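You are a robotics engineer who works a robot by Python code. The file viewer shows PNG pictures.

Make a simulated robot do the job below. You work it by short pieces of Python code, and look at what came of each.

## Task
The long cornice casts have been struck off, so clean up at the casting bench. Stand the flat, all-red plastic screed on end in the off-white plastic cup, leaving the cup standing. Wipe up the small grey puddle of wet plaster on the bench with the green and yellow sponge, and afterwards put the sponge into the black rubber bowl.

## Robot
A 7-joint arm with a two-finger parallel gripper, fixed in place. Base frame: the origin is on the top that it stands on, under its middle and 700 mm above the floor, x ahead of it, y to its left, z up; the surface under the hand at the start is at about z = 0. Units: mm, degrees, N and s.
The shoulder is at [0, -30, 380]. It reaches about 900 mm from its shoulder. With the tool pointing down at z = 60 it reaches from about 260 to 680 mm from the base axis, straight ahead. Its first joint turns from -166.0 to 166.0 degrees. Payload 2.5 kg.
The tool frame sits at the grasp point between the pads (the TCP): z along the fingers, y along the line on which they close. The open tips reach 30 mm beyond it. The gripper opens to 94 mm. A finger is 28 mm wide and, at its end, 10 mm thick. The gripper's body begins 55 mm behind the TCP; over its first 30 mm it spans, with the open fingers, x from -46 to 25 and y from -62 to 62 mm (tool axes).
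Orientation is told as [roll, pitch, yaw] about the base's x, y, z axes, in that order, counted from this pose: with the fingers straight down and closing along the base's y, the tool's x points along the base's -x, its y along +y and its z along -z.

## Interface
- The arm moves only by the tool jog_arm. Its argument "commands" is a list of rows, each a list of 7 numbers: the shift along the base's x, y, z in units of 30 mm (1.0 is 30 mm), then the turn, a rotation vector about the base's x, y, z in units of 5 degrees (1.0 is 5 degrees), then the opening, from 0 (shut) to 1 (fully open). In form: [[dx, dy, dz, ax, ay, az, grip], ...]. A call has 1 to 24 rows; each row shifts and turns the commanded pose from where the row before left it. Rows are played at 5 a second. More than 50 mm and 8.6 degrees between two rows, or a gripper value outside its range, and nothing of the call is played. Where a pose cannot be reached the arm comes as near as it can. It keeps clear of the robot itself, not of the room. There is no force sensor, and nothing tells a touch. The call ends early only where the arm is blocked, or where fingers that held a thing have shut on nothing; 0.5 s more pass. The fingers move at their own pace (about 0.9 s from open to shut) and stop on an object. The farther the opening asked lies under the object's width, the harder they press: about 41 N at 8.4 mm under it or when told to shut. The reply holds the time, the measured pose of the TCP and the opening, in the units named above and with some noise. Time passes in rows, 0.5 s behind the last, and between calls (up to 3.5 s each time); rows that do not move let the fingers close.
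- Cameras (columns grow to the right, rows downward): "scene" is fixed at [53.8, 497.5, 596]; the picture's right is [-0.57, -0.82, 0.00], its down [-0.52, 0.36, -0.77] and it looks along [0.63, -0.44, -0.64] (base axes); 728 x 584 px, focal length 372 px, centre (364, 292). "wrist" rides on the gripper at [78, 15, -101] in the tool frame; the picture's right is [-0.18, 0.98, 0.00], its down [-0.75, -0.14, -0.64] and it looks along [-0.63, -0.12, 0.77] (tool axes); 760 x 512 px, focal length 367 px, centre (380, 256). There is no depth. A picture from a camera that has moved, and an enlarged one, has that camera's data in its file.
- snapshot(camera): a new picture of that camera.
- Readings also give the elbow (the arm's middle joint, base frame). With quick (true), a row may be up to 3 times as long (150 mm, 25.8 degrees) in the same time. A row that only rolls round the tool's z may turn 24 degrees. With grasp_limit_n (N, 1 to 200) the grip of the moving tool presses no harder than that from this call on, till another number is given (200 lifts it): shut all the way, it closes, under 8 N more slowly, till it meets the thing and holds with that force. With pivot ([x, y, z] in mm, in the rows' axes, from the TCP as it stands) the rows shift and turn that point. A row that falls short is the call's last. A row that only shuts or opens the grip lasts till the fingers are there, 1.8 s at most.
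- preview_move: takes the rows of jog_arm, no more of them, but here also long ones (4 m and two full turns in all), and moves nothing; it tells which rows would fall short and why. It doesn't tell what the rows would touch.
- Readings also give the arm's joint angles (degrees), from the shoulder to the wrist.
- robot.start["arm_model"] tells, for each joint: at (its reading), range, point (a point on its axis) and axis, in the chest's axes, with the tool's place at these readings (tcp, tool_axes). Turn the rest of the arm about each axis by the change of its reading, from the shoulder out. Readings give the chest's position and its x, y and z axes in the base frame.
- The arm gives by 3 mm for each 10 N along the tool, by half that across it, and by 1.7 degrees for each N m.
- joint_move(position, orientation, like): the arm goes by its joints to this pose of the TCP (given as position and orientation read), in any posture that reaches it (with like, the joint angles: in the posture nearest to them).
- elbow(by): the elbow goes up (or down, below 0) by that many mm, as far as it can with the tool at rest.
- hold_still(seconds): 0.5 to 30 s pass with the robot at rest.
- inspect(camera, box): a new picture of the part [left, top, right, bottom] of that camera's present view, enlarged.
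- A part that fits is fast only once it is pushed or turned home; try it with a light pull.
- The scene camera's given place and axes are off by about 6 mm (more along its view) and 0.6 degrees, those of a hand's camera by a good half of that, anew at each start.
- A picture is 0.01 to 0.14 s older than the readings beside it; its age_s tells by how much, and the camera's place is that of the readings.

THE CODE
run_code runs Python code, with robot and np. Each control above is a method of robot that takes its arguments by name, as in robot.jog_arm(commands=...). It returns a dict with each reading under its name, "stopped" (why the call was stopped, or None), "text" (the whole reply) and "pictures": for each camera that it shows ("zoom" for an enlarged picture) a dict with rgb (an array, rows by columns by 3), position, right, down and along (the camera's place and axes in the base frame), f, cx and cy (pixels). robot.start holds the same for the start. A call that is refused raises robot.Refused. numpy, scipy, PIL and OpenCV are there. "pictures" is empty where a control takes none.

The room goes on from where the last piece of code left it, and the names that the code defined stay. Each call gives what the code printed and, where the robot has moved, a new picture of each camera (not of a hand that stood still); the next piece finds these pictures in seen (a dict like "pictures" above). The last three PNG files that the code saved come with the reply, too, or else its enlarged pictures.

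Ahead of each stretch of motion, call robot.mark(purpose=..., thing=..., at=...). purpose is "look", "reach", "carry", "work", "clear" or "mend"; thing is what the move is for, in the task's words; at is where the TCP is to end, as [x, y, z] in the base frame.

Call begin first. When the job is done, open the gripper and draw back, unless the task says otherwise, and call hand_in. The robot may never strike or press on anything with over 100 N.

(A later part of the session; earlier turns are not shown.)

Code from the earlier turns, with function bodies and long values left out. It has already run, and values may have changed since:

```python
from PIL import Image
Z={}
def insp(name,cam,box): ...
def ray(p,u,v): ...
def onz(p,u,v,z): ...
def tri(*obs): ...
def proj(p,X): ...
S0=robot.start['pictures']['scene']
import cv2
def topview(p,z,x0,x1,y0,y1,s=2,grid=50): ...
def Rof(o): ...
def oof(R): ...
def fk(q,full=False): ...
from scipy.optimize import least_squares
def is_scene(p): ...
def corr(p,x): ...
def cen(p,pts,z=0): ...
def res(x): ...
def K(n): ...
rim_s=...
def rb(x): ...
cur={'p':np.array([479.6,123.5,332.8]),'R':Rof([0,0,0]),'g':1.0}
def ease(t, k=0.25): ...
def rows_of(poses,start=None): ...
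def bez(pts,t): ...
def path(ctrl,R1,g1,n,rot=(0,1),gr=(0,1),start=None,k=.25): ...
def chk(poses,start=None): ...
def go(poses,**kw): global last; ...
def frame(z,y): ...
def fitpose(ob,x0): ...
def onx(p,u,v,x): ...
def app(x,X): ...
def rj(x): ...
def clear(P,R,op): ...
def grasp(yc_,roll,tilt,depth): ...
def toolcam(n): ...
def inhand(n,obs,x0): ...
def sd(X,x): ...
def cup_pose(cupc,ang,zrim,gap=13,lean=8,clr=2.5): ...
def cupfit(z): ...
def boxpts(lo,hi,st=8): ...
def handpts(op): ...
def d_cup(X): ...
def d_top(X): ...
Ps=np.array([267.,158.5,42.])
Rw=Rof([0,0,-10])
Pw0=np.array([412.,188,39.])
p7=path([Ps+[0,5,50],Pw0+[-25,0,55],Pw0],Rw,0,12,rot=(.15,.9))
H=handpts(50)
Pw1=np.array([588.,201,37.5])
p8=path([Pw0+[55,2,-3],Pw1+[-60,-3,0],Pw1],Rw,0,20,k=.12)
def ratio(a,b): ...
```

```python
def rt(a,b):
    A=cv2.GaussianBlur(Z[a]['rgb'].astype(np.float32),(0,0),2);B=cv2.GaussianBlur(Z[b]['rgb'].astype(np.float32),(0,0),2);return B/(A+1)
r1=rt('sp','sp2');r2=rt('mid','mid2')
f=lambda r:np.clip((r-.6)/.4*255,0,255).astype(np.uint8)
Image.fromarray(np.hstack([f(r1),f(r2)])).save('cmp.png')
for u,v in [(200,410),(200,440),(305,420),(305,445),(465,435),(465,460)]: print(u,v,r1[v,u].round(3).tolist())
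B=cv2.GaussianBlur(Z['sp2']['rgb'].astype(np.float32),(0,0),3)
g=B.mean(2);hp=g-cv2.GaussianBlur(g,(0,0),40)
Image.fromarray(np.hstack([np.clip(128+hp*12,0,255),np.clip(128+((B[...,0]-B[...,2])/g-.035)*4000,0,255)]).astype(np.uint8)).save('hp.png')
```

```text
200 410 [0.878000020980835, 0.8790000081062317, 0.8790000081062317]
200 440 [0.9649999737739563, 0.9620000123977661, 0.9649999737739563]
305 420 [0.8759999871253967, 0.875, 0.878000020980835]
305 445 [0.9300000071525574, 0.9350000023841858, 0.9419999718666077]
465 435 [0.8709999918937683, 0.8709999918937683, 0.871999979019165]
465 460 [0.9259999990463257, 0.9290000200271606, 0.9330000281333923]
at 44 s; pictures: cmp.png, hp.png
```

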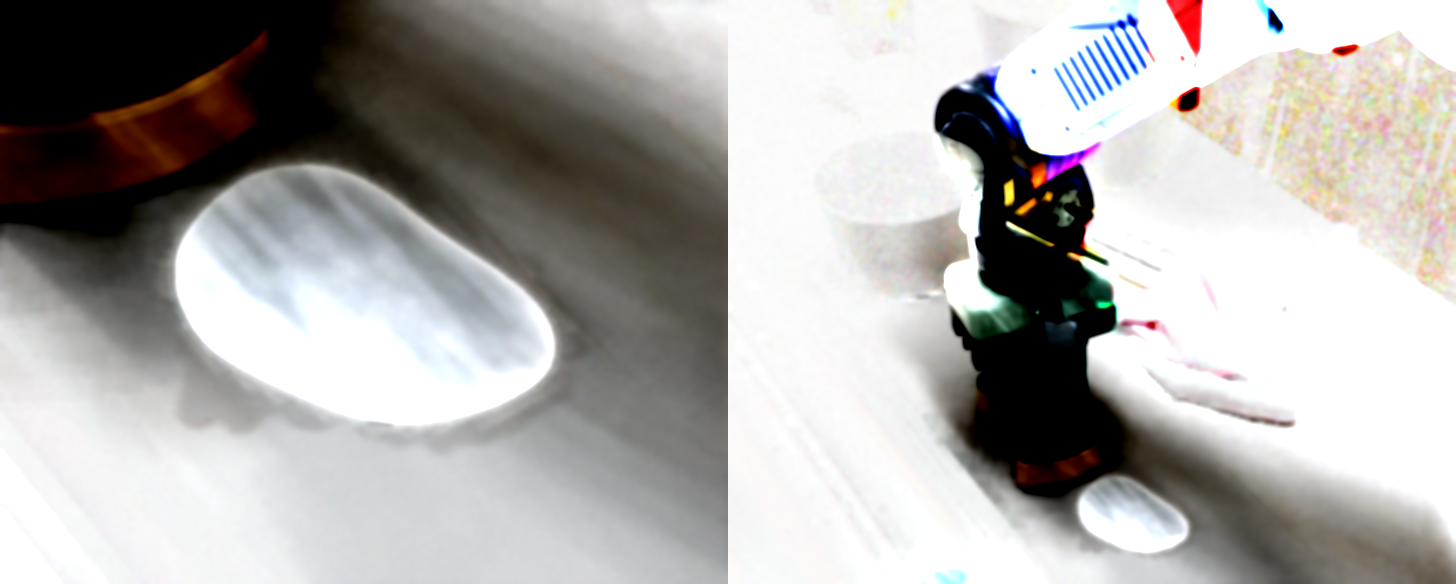

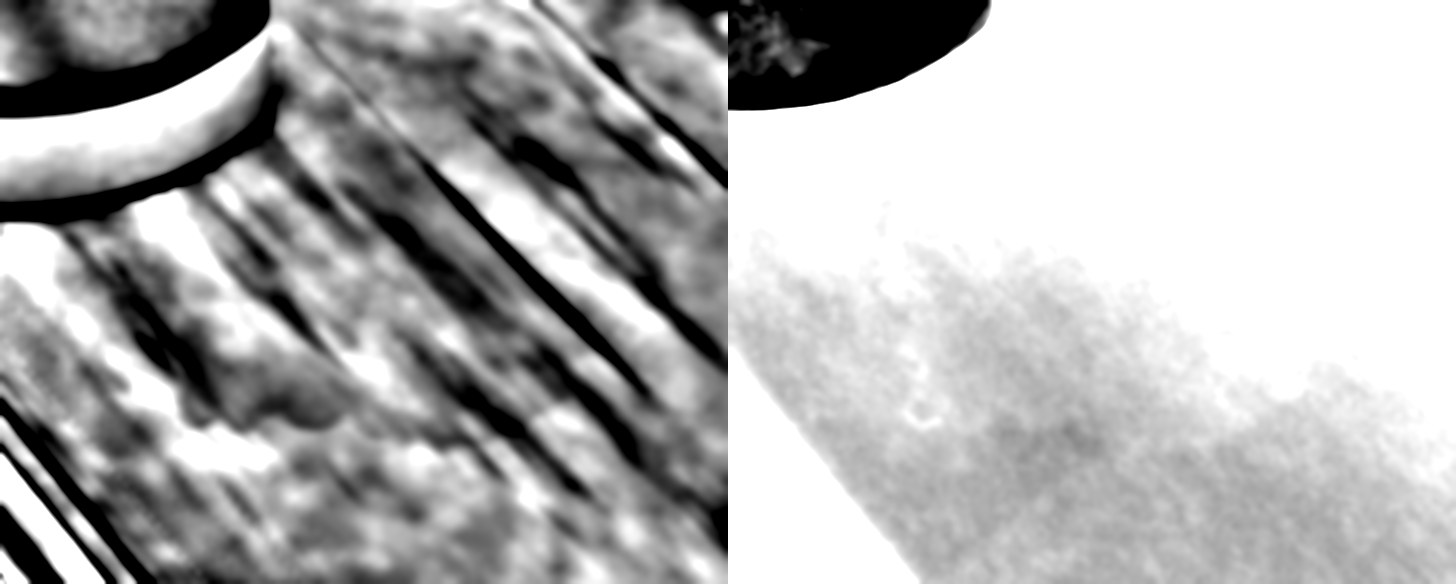

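```python
Rw2=Rof([0,0,-20])
Pw2=np.array([425.,194,37.])
p9=path([Pw1+[-55,1,-.5],Pw2+[55,4,0],Pw2],Rw2,0,20,rot=(0,.3),k=.12);chk(p9)
robot.mark(purpose='work',thing='puddle of wet plaster',at=Pw2.tolist())
go(p9)
insp('s_s','scene',[305,290,435,394])
insp('mid3','scene',[255,190,455,370])
insp('sp3','scene',[335,322,400,374])
f=lambda r:np.clip((r-.7)/.35*255,0,255).astype(np.uint8)
Image.fromarray(np.vstack([np.hstack([Z['sp3']['rgb'],Z['mid3']['rgb']]),np.hstack([f(rt('sp','sp3')),f(rt('mid','mid3'))])])).save('cmp.png')
Image.fromarray(Z['s_s']['rgb']).save('s_s.png')
```

```text
20 rows; max mm 9.3 max deg 2.1
t: 48.9
position: [428.2, 193.4, 40.1]
orientation: [0.2, -0.4, -19.8]
opening: 29.7
joint angles: [-33.1, 59.5, -7.3, 100.5, 17.5, 20.7, 32.9]
elbow: [281.6, 146.9, 533.8]
joints allow a turn about the tool's z of: [180.0, -270.0]
chest position: [-0.5, -0.5, 379.8]
chest axes: [[1.0, 0.0, 0.0001], [0.0, 1.0, 0.0], [-0.0001, 0.0, 1.0]]
aim [425. 194.  37.] [  0.   0. -20.] stopped None
s_s (584, 728, 3) {'position': array([ 53.8, 497.5, 596. ]), 'right': array([-0.6, -0.8,  0. ]), 'down': array([-0.5,  0.4, -0.8]), 'along': array([ 0.6, -0.4, -0.6]), 'f': 2084.7, 'cx': 330.4, 'cy': 12.0, 'age_s': 0.138}
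mid3 (584, 728, 3) {'position': array([ 53.8, 497.5, 596. ]), 'right': array([-0.6, -0.8,  0. ]), 'down': array([-0.5,  0.4, -0.8]), 'along': array([ 0.6, -0.4, -0.6]), 'f': 1207.8, 'cx': 393.2, 'cy': 330.9, 'age_s': 0.138}
sp3 (584, 728, 3) {'position': array([ 53.8, 497.5, 596. ]), 'right': array([-0.6, -0.8,  0. ]), 'down': array([-0.5,  0.4, -0.8]), 'along': array([ 0.6, -0.4, -0.6]), 'f': 4169.3, 'cx': 324.8, 'cy': -335.2, 'age_s': 0.138}
at 49 s; pictures: scene, wrist, sp3.png, cmp.png, s_s.png
```

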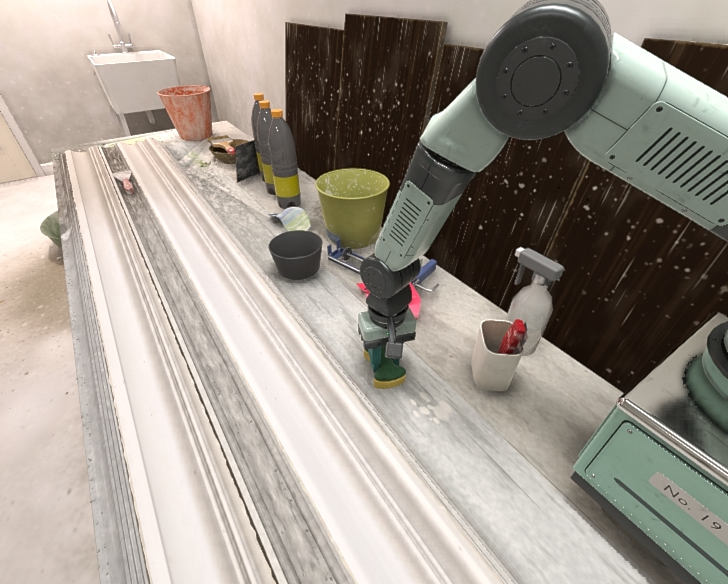

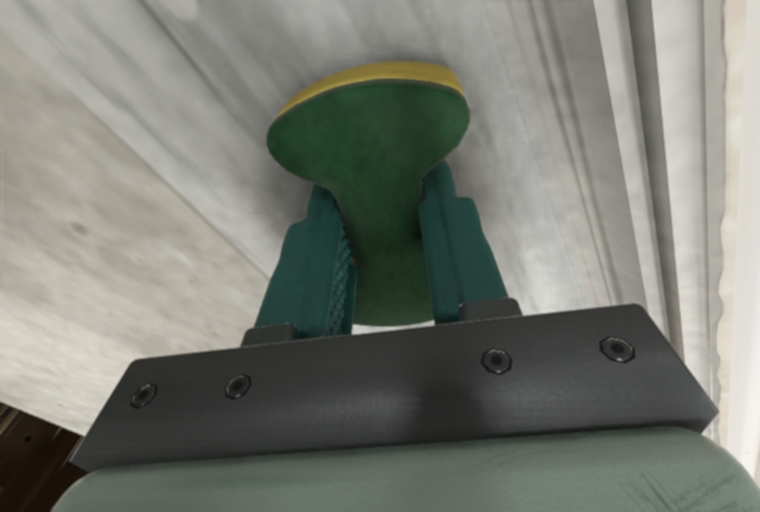

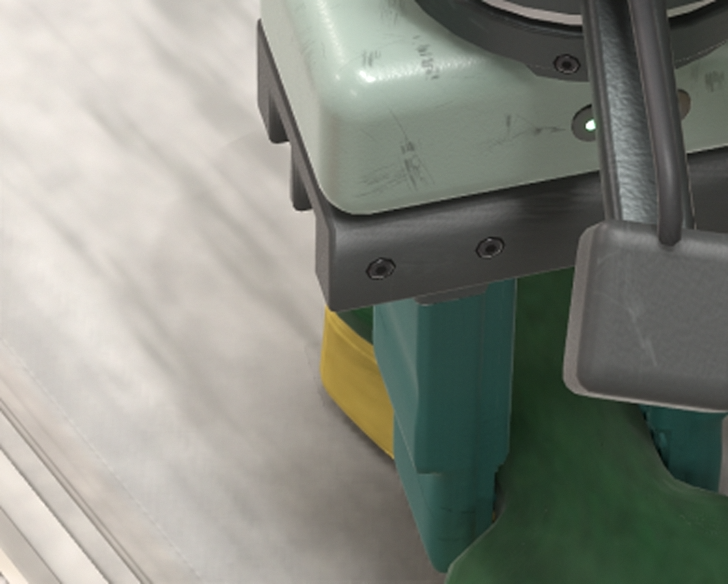

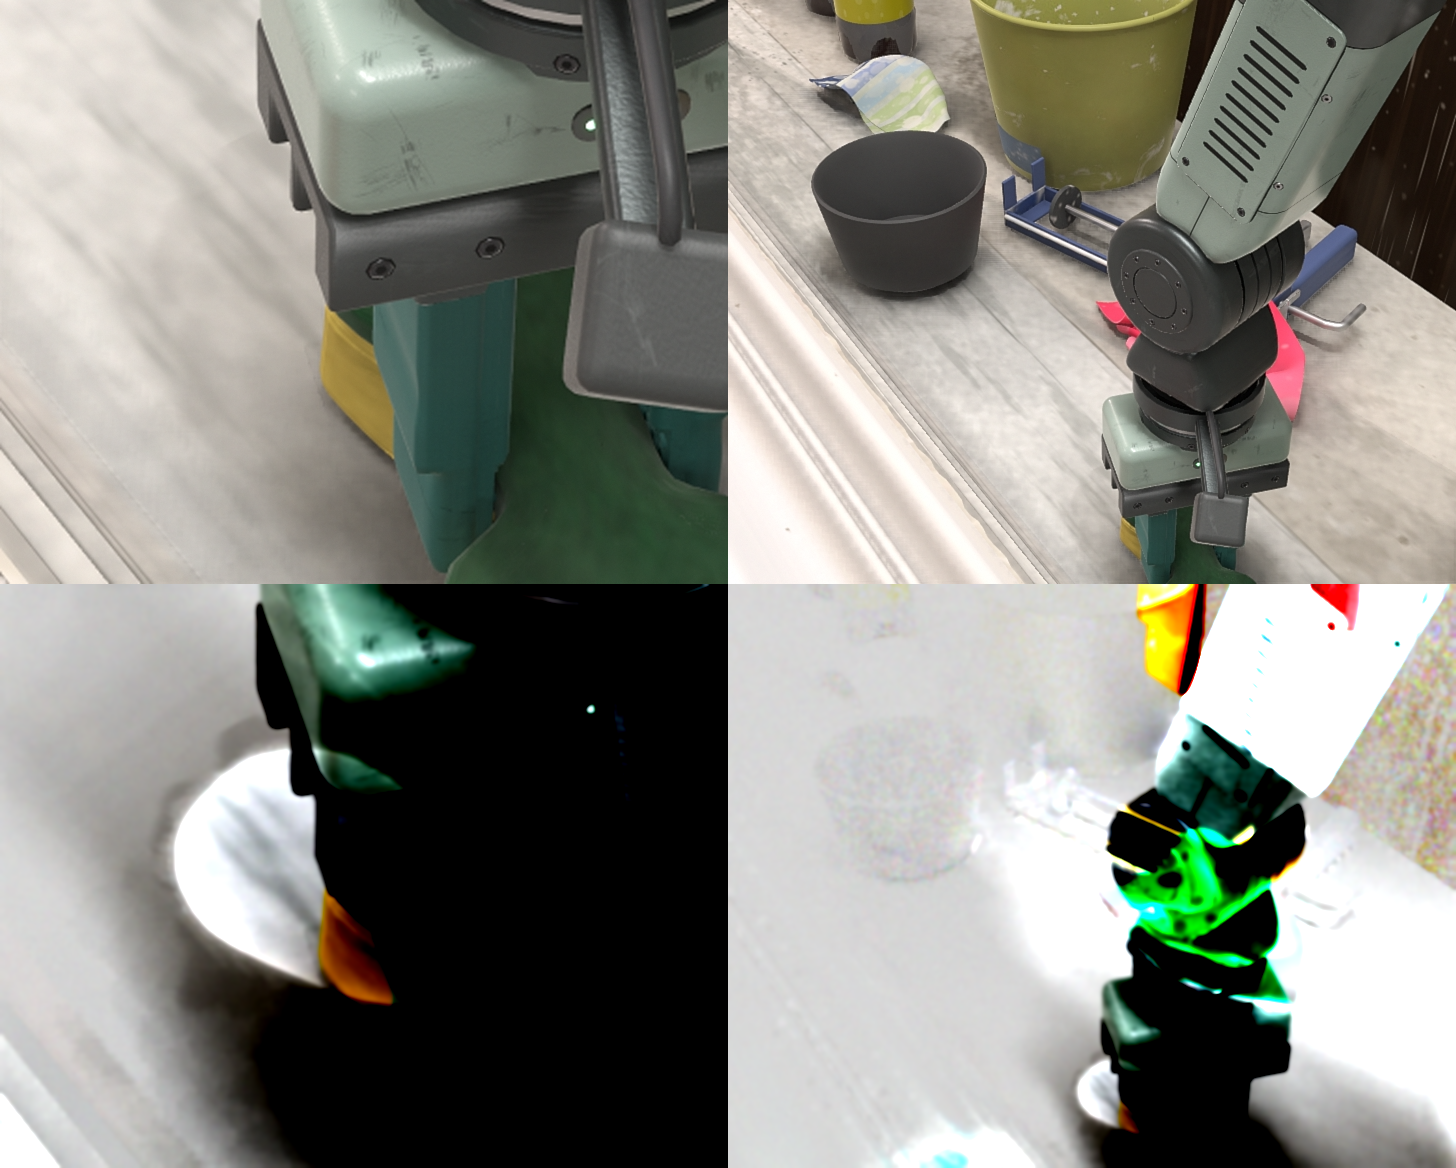

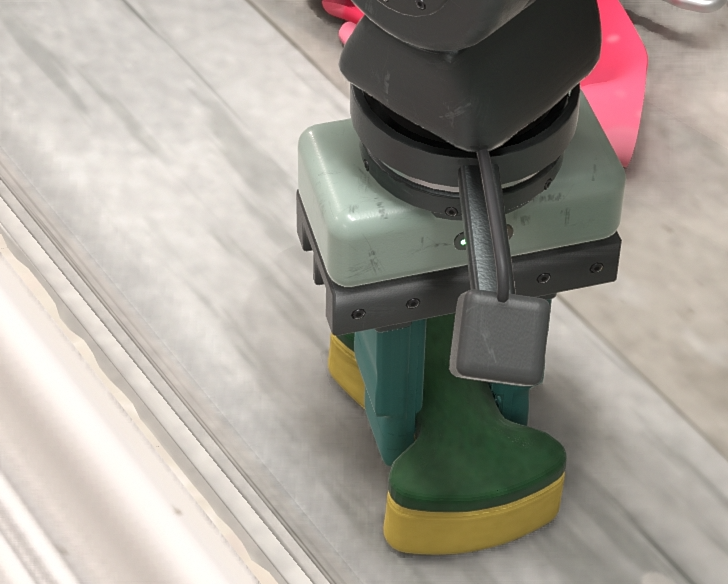

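```python
bc=np.array([823.5,182.]);az=np.degrees(np.arctan2(bc[1]+30,bc[0]));er=np.array([np.cos(np.radians(az)),np.sin(np.radians(az)),0])
def d_bowl(X):
    r=np.linalg.norm(X[:,:2]-bc,axis=1);Q=np.stack([r,X[:,2]],1);best=1e9
    for A,B in (((52.8,10),(66.7,83)),((0,10),(52.8,10))):
        A=np.array(A,float);B=np.array(B,float);t=np.clip((Q-A)@(B-A)/((B-A)@(B-A)),0,1)
        best=min(best,(np.linalg.norm(Q-A-t[:,None]*(B-A),axis=1)-1.8).min())
    return best
SP=boxpts([-48,-32,11],[48,32,43],3);SP=SP[sd(SP,np.array([0,0,0,48,32,8.]))<=.1]
H=handpts(74)
for p in (42,45,48,51,54):
    R=Rof([0,-p,az]);best=None
    for z in np.arange(70,130,1.):
        for dr in np.arange(-30,5,1.):
            P=np.r_[bc,z]+er*dr;wd=np.linalg.norm(P-205*R[:,2]-[0,-30,380])
            if wd>686: continue
            ds=d_bowl(P+SP@R.T)
            if ds<4: continue
            dh=d_bowl(P+H@R.T)
            if dh>4: best=(z,dr,wd,ds,dh,(P+SP@R.T)[:,2].min())
        if best:break
    print(p,np.array(best))
```

```text
42 None
45 [121.  -29.  685.9   4.1  16.1  56.7]
48 [104.  -27.  685.2   4.2   8.3  39.6]
51 [ 96.  -23.  685.8   7.6   4.2  31.6]
54 [ 94.  -19.  685.8  12.    4.7  29.9]
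at 49 s; pictures: none, as the robot has not moved
```

```python
Rb=Rof([0,-53,az]);Pb=np.r_[bc,93.]+er*-22
Pba=Pb+[0,0,62]+er*2
p10=path([cur['p']+[10,0,90],Pba+[-120,0,60],Pba+[-10,0,50],Pba],Rb,0,19,rot=(.1,.9));chk(p10)
H30=handpts(30)
cl=np.array([[d_bowl(q+SP@Q.T),d_bowl(q+H30@Q.T),(q+SP@Q.T)[:,2].min(),np.linalg.norm(q-205*Q[:,2]-[0,-30,380])] for q,Q,g in p10+[(Pb,Rb,0)]]);print(cl.T)
r=robot.preview_move(commands=rows_of(p10+[(Pb,Rb,0)]));print(r['text'])
if 'every row' in r['text'] and cl[:-1,:2].min()>12:
    robot.mark(purpose='carry',thing='green and yellow sponge',at=Pb.tolist())
    go(p10)
    insp('sp4','scene',[335,322,400,374])
    insp('t_s2','scene',[310,300,460,420])
    insp('t_s','scene',[245,175,385,295])
    Image.fromarray(np.hstack([Z['sp4']['rgb'],f(rt('sp','sp4'))])).save('cmp.png')
```

```text
19 rows; max mm 42.7 max deg 5.1
[[282.4 279.  270.8 255.2 227.  191.5 155.8 123.5  98.9  86.7  74.6  56.3
   38.8  35.1  36.4  36.4  35.1  33.   32.1   8.9]
 [270.5 270.6 271.  265.4 252.1 227.  191.8 157.6 127.  102.9  87.6  73.9
   69.7  70.5  68.7  65.2  61.4  58.6  57.7  14.1]
 [ -3.3   4.6  17.   32.9  51.6  69.7  85.7  99.2 110.  117.8 122.4 123.8
  122.1 117.3 110.2 102.8  96.5  92.3  90.8  28.8]
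 [499.4 499.  498.4 499.1 504.8 516.5 533.4 553.5 574.9 596.1 615.9 633.1
  647.2 657.6 664.7 669.  671.9 673.8 674.3 684.5]]
every row is in reach
t: 52.9
position: [801.7, 175.3, 155.6]
orientation: [0.4, -52.9, 13.9]
opening: 28.0
joint angles: [-14.2, 79.3, 0.4, 41.1, -1.0, 6.7, 0.9]
elbow: [355.8, 59.1, 410.7]
joints allow a turn about the tool's z of: [220.0, -220.0]
chest position: [-0.5, -0.5, 379.8]
chest axes: [[1.0, 0.0, 0.0], [0.0, 1.0, 0.0], [0.0, 0.0, 1.0]]
aim [804.1 177.  155. ] [  0.  -53.   14.4] stopped None
sp4 (584, 728, 3) {'position': array([ 53.8, 497.5, 596. ]), 'right': array([-0.6, -0.8,  0. ]), 'down': array([-0.5,  0.4, -0.8]), 'along': array([ 0.6, -0.4, -0.6]), 'f': 4169.3, 'cx': 324.8, 'cy': -335.2, 'age_s': 0.121}
t_s2 (584, 728, 3) {'position': array([ 53.8, 497.5, 596. ]), 'right': array([-0.6, -0.8,  0. ]), 'down': array([-0.5,  0.4, -0.8]), 'along': array([ 0.6, -0.4, -0.6]), 'f': 1806.7, 'cx': 262.1, 'cy': -38.0, 'age_s': 0.121}
t_s (584, 728, 3) {'position': array([ 53.8, 497.5, 596. ]), 'right': array([-0.6, -0.8,  0. ]), 'down': array([-0.5,  0.4, -0.8]), 'along': array([ 0.6, -0.4, -0.6]), 'f': 1811.7, 'cx': 602.5, 'cy': 569.4, 'age_s': 0.121}
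at 53 s; pictures: scene, wrist, t_s2.png, t_s.png, cmp.png
```

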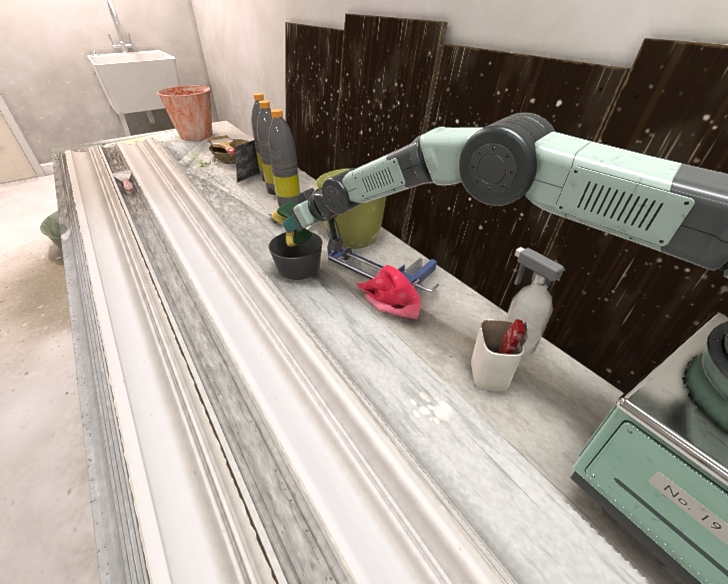

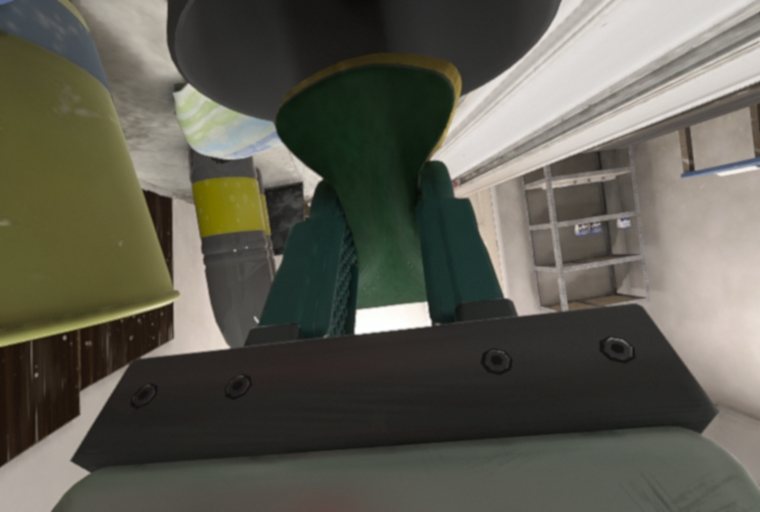

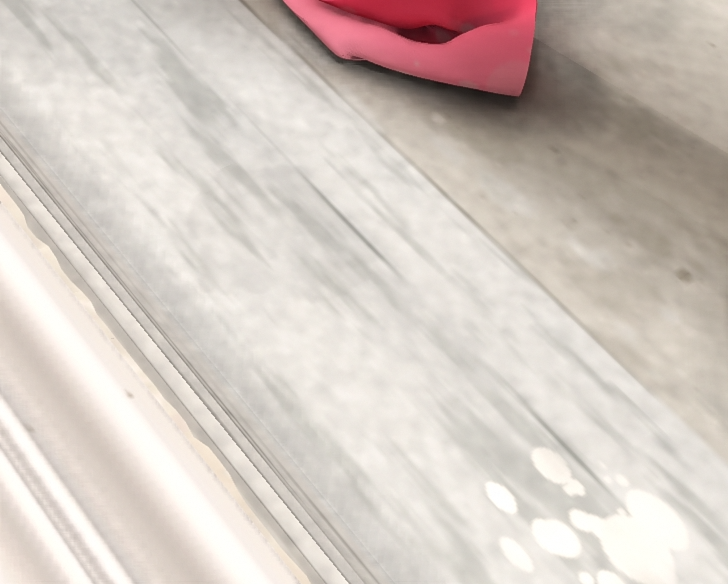

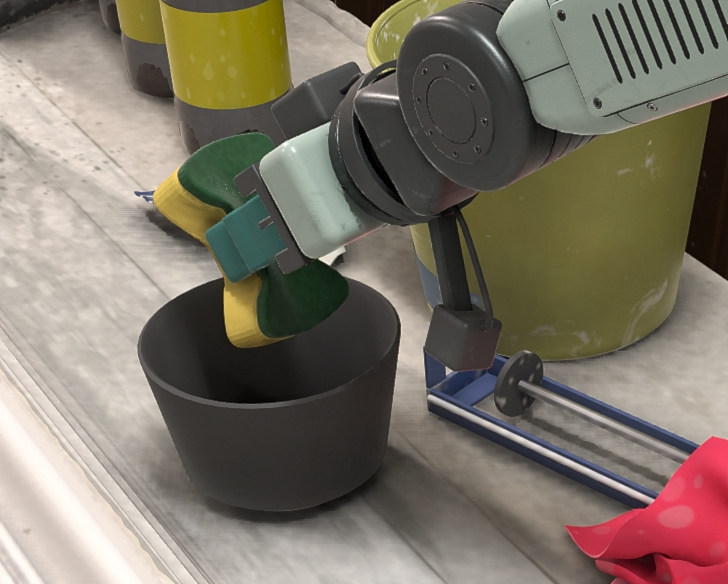

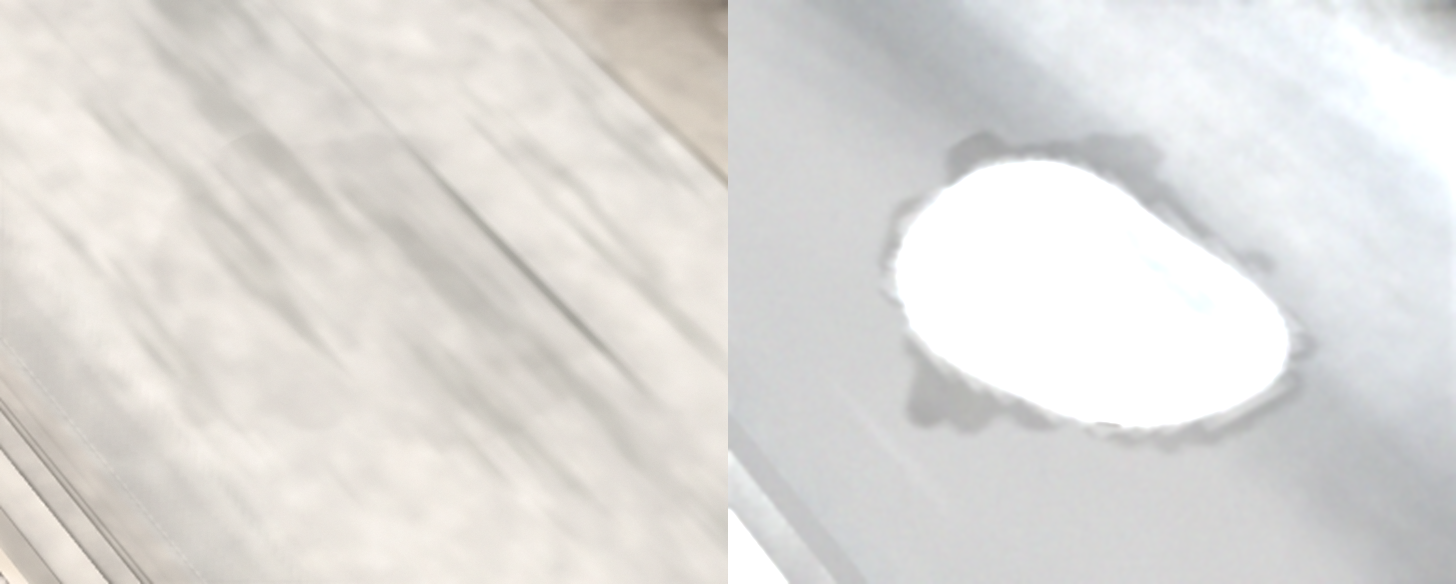

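```python
Z['W5']=seen['wrist']
rw5=[(167,35),(185,78),(230,109),(270,121),(470,93),(520,63),(550,27),(560,3)]
def rb2(x):
    return [np.linalg.norm(onz(K(n),u,v,x[2])[:2]-x[:2])-x[3] for n,pts in (('bowl',rim_s),('W5',rw5)) for u,v in pts]
s5=least_squares(rb2,[823,182,85,68]);print(s5.x,s5.fun)
print(fk(last['joint angles'])[0])
Pn=np.array(last['position']);Rn=Rof(last['orientation'])
im=Z['t_s']['rgb'].copy()
for X in [(x,y,z) for x in(-48,48) for y in(-30,30) for z in(11,43)]:
    cv2.circle(im,tuple(int(v) for v in proj(K('t_s'),Pn+Rn@X)),3,(255,0,255),-1)
for X in [(14,24,30),(-14,24,30)]:
    cv2.circle(im,tuple(int(v) for v in proj(K('t_s'),Pn+Rn@X)),3,(255,0,0),-1)
Image.fromarray(im).save('ov.png')
```

```text
[824.8 182.1  83.7  68.2] [-0.3 -0.6  0.1  1.1  1.1  0.6  0.2 -0.3 -0.  -0.3  0.1 -0.3  0.1 -0.4
  1.1 -0.4 -1.3 -1.3 -0.6  0.8  0.2  0.4]
[802.5 175.3 155.7]
at 53 s; pictures: ov.png
```

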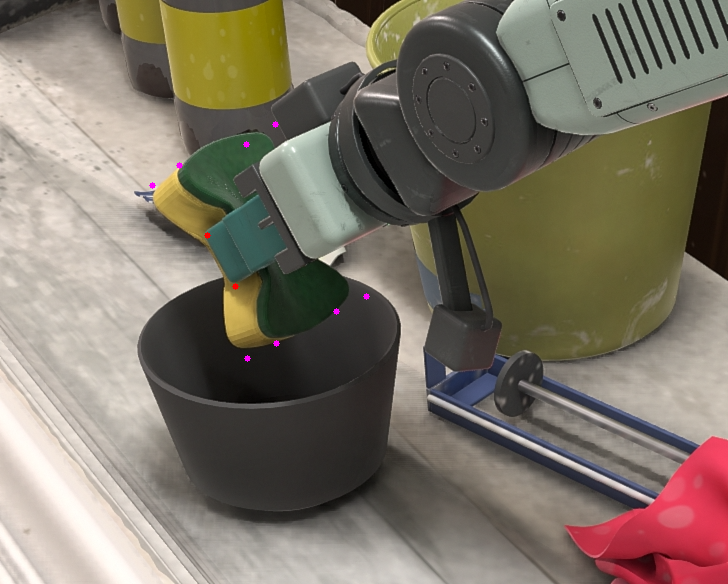

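```python
Pb=Pb+[2,1.5,0]
p11=path([Pb],Rb,0,7)
r=robot.preview_move(commands=rows_of(p11));print(r['text'])
if 'every row' in r['text']:
    robot.mark(purpose='carry',thing='green and yellow sponge',at=Pb.tolist())
    go(p11)
    if last['stopped'] is None and np.linalg.norm(np.array(last['position'])-Pb)<6:
        robot.mark(purpose='clear',thing='green and yellow sponge',at=Pb.tolist())
        go([(Pb,Rb,72/94)])
    insp('u_s','scene',[245,185,375,289])
```

```text
every row is in reach
t: 54.7
position: [803.7, 176.3, 93.3]
orientation: [0.4, -52.9, 13.9]
opening: 28.0
joint angles: [-14.3, 89.5, 0.4, 30.3, -1.0, 7.3, 1.0]
elbow: [357.1, 61.0, 344.7]
joints allow a turn about the tool's z of: [220.0, -220.0]
chest position: [-0.5, -0.5, 379.8]
chest axes: [[1.0, 0.0, 0.0], [0.0, 1.0, 0.0], [0.0, 0.0, 1.0]]
aim [804.2 178.   93. ] [  0.  -53.   14.4] stopped None
t: 55.4
position: [803.8, 176.2, 93.2]
orientation: [0.4, -52.9, 13.9]
opening: 71.8
joint angles: [-14.3, 89.5, 0.4, 30.3, -1.0, 7.3, 1.0]
elbow: [357.1, 61.0, 344.7]
joints allow a turn about the tool's z of: [220.0, -220.0]
chest position: [-0.5, -0.5, 379.8]
chest axes: [[1.0, 0.0, 0.0], [0.0, 1.0, 0.0], [0.0, 0.0, 1.0]]
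aim [804.2 178.   93. ] [  0.  -53.   14.4] stopped None
u_s (584, 728, 3) {'position': array([ 53.8, 497.5, 596. ]), 'right': array([-0.6, -0.8,  0. ]), 'down': array([-0.5,  0.4, -0.8]), 'along': array([ 0.6, -0.4, -0.6]), 'f': 2084.7, 'cx': 666.4, 'cy': 600.0, 'age_s': 0.121}
at 55 s; pictures: scene, wrist, u_s.png
```

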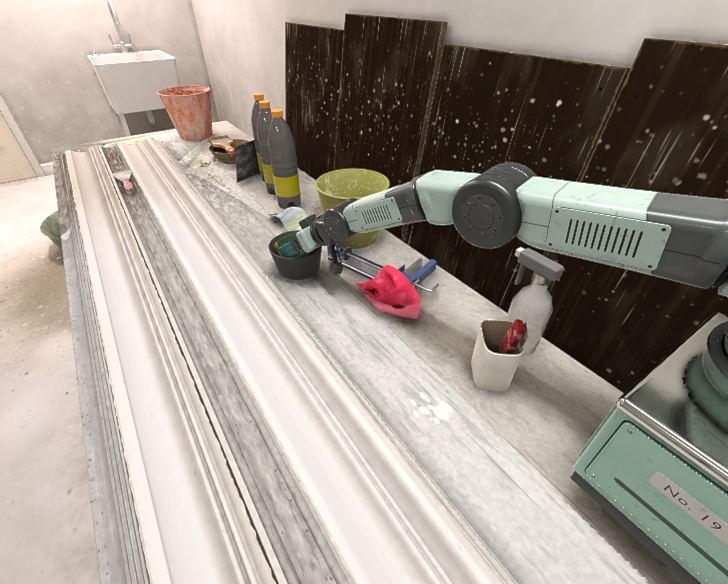

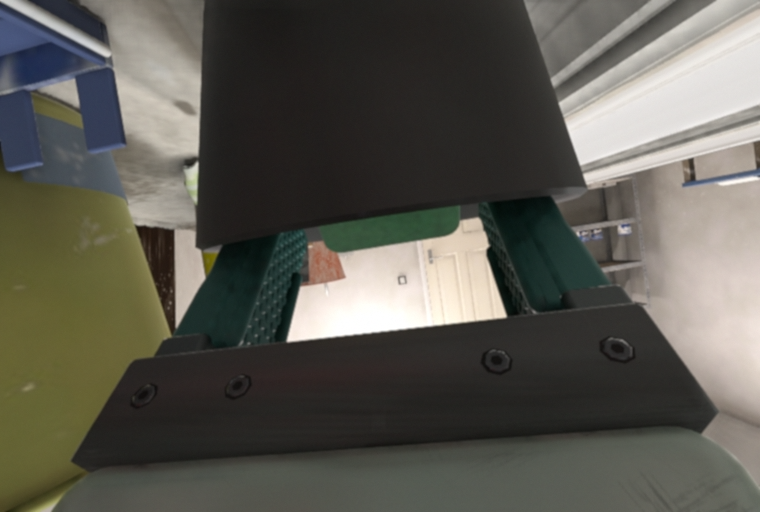

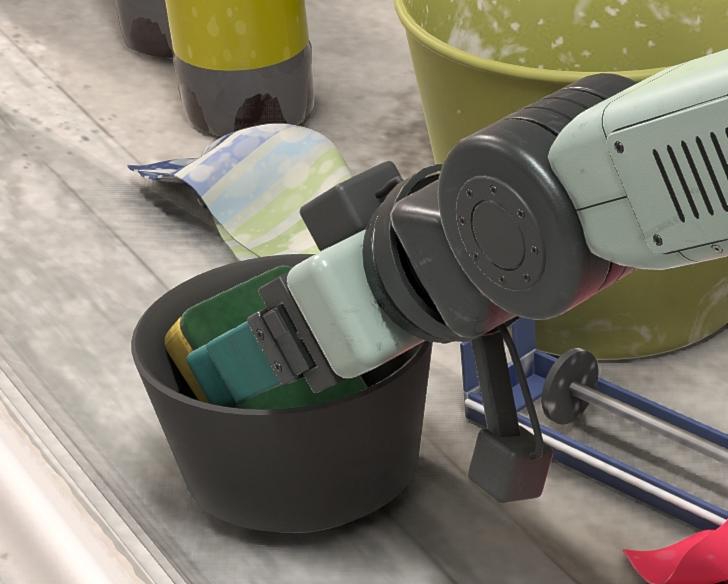

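```python
Pe=Pb-er*110+[0,0,150];Re=Rof([0,-30,az])
p12=path([Pb-er*20+[0,0,75],Pe],Re,1,10,rot=(.3,1),gr=(.5,.9));chk(p12)
print([round(d_bowl(q+handpts(g*94)@Q.T),1) for q,Q,g in p12])
r=robot.preview_move(commands=rows_of(p12));print(r['text'])
if 'every row' in r['text']:
    robot.mark(purpose='clear',thing='green and yellow sponge',at=Pe.tolist())
    go(p12)
    insp('v_b','scene',[255,218,340,290])
    insp('v_c','scene',[425,300,565,412])
    Sn=robot.snapshot(camera='scene')['pictures']['scene']
    Image.fromarray(np.clip(np.abs(Sn['rgb'].astype(int)-S0['rgb'])*3,0,255).astype(np.uint8)).save('diff.png')
```

```text
10 rows; max mm 27.4 max deg 4.1
[np.float64(5.7), np.float64(13.0), np.float64(21.1), np.float64(35.4), np.float64(52.7), np.float64(72.1), np.float64(94.7), np.float64(119.2), np.float64(136.5), np.float64(142.4)]
every row is in reach
t: 57.8
position: [696.5, 148.9, 242.2]
orientation: [-0.2, -30.0, 14.3]
opening: 93.9
joint angles: [-14.3, 55.1, 0.3, 66.6, -1.0, 28.2, 0.9]
elbow: [309.9, 49.3, 560.4]
joints allow a turn about the tool's z of: [210.0, -210.0]
chest position: [-0.5, -0.5, 379.8]
chest axes: [[1.0, 0.0, 0.0], [0.0, 1.0, 0.0], [0.0, 0.0, 1.0]]
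aim [697.7 150.6 243. ] [ -0.  -30.   14.4] stopped None
v_b (584, 728, 3) {'position': array([ 53.8, 497.5, 596. ]), 'right': array([-0.6, -0.8,  0. ]), 'down': array([-0.5,  0.4, -0.8]), 'along': array([ 0.6, -0.4, -0.6]), 'f': 3019.5, 'cx': 903.4, 'cy': 600.2, 'age_s': 0.12}
v_c (584, 728, 3) {'position': array([ 53.8, 497.5, 596. ]), 'right': array([-0.6, -0.8,  0. ]), 'down': array([-0.5,  0.4, -0.8]), 'along': array([ 0.6, -0.4, -0.6]), 'f': 1935.8, 'cx': -317.2, 'cy': -40.8, 'age_s': 0.12}
at 58 s; pictures: scene, wrist, v_b.png, v_c.png, diff.png
```

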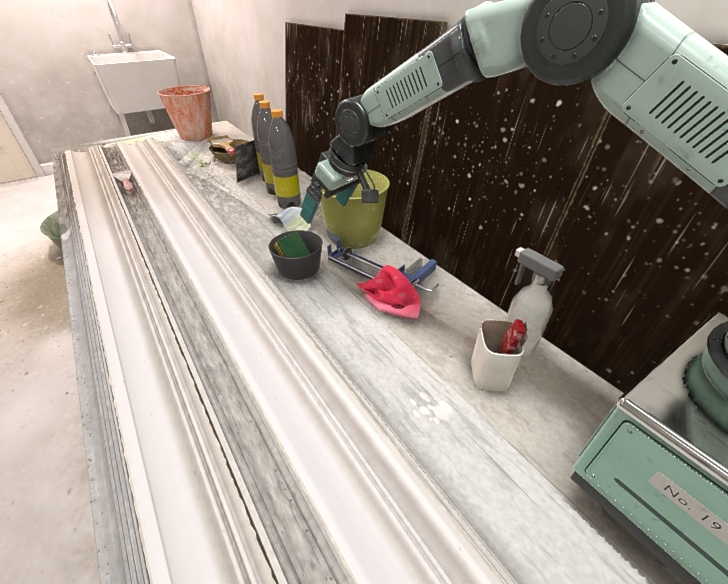

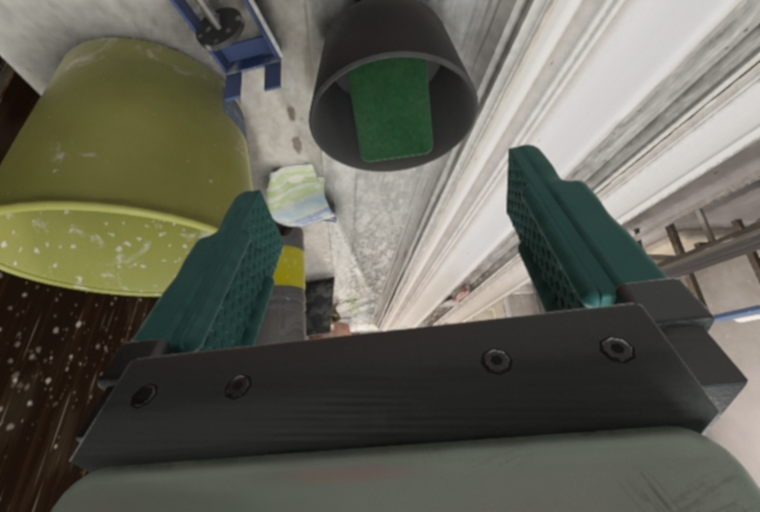

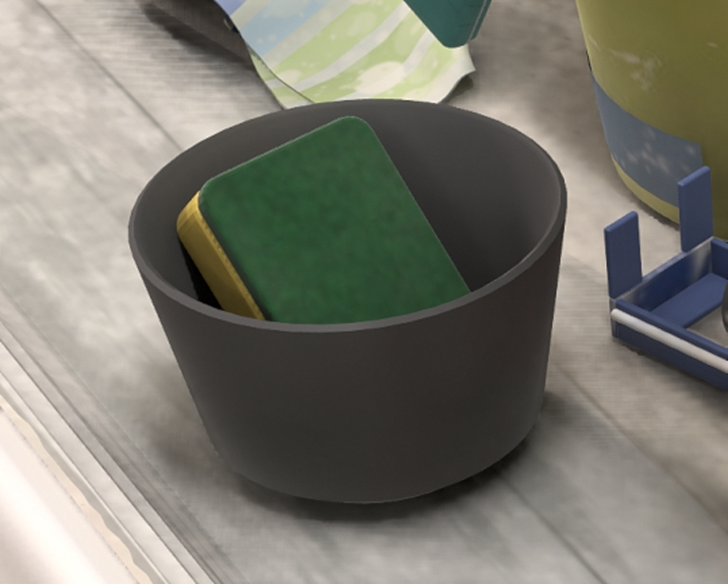

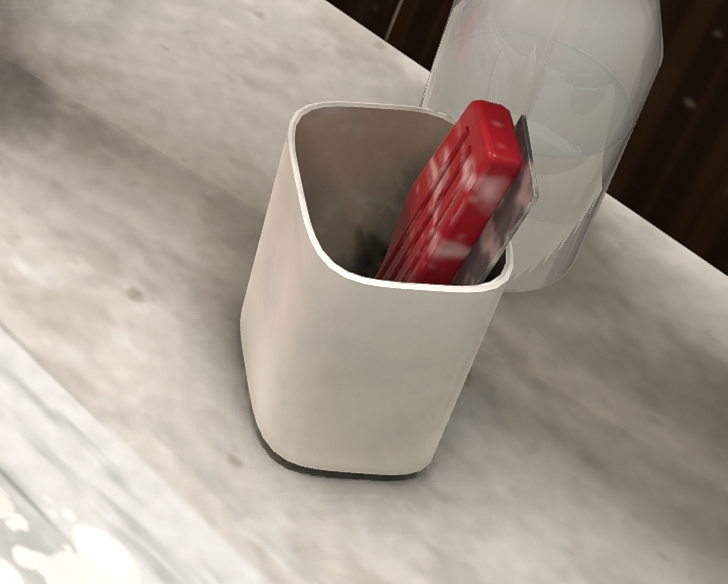

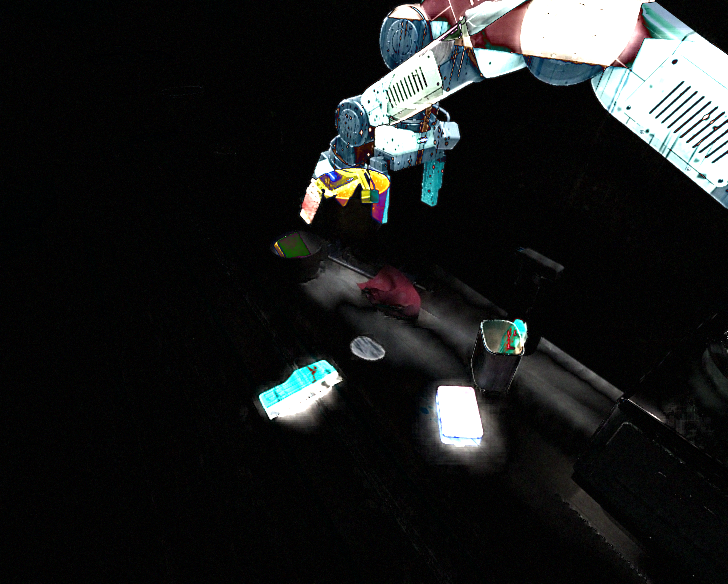

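Request:
hand_in()

```text
Handed in.
```

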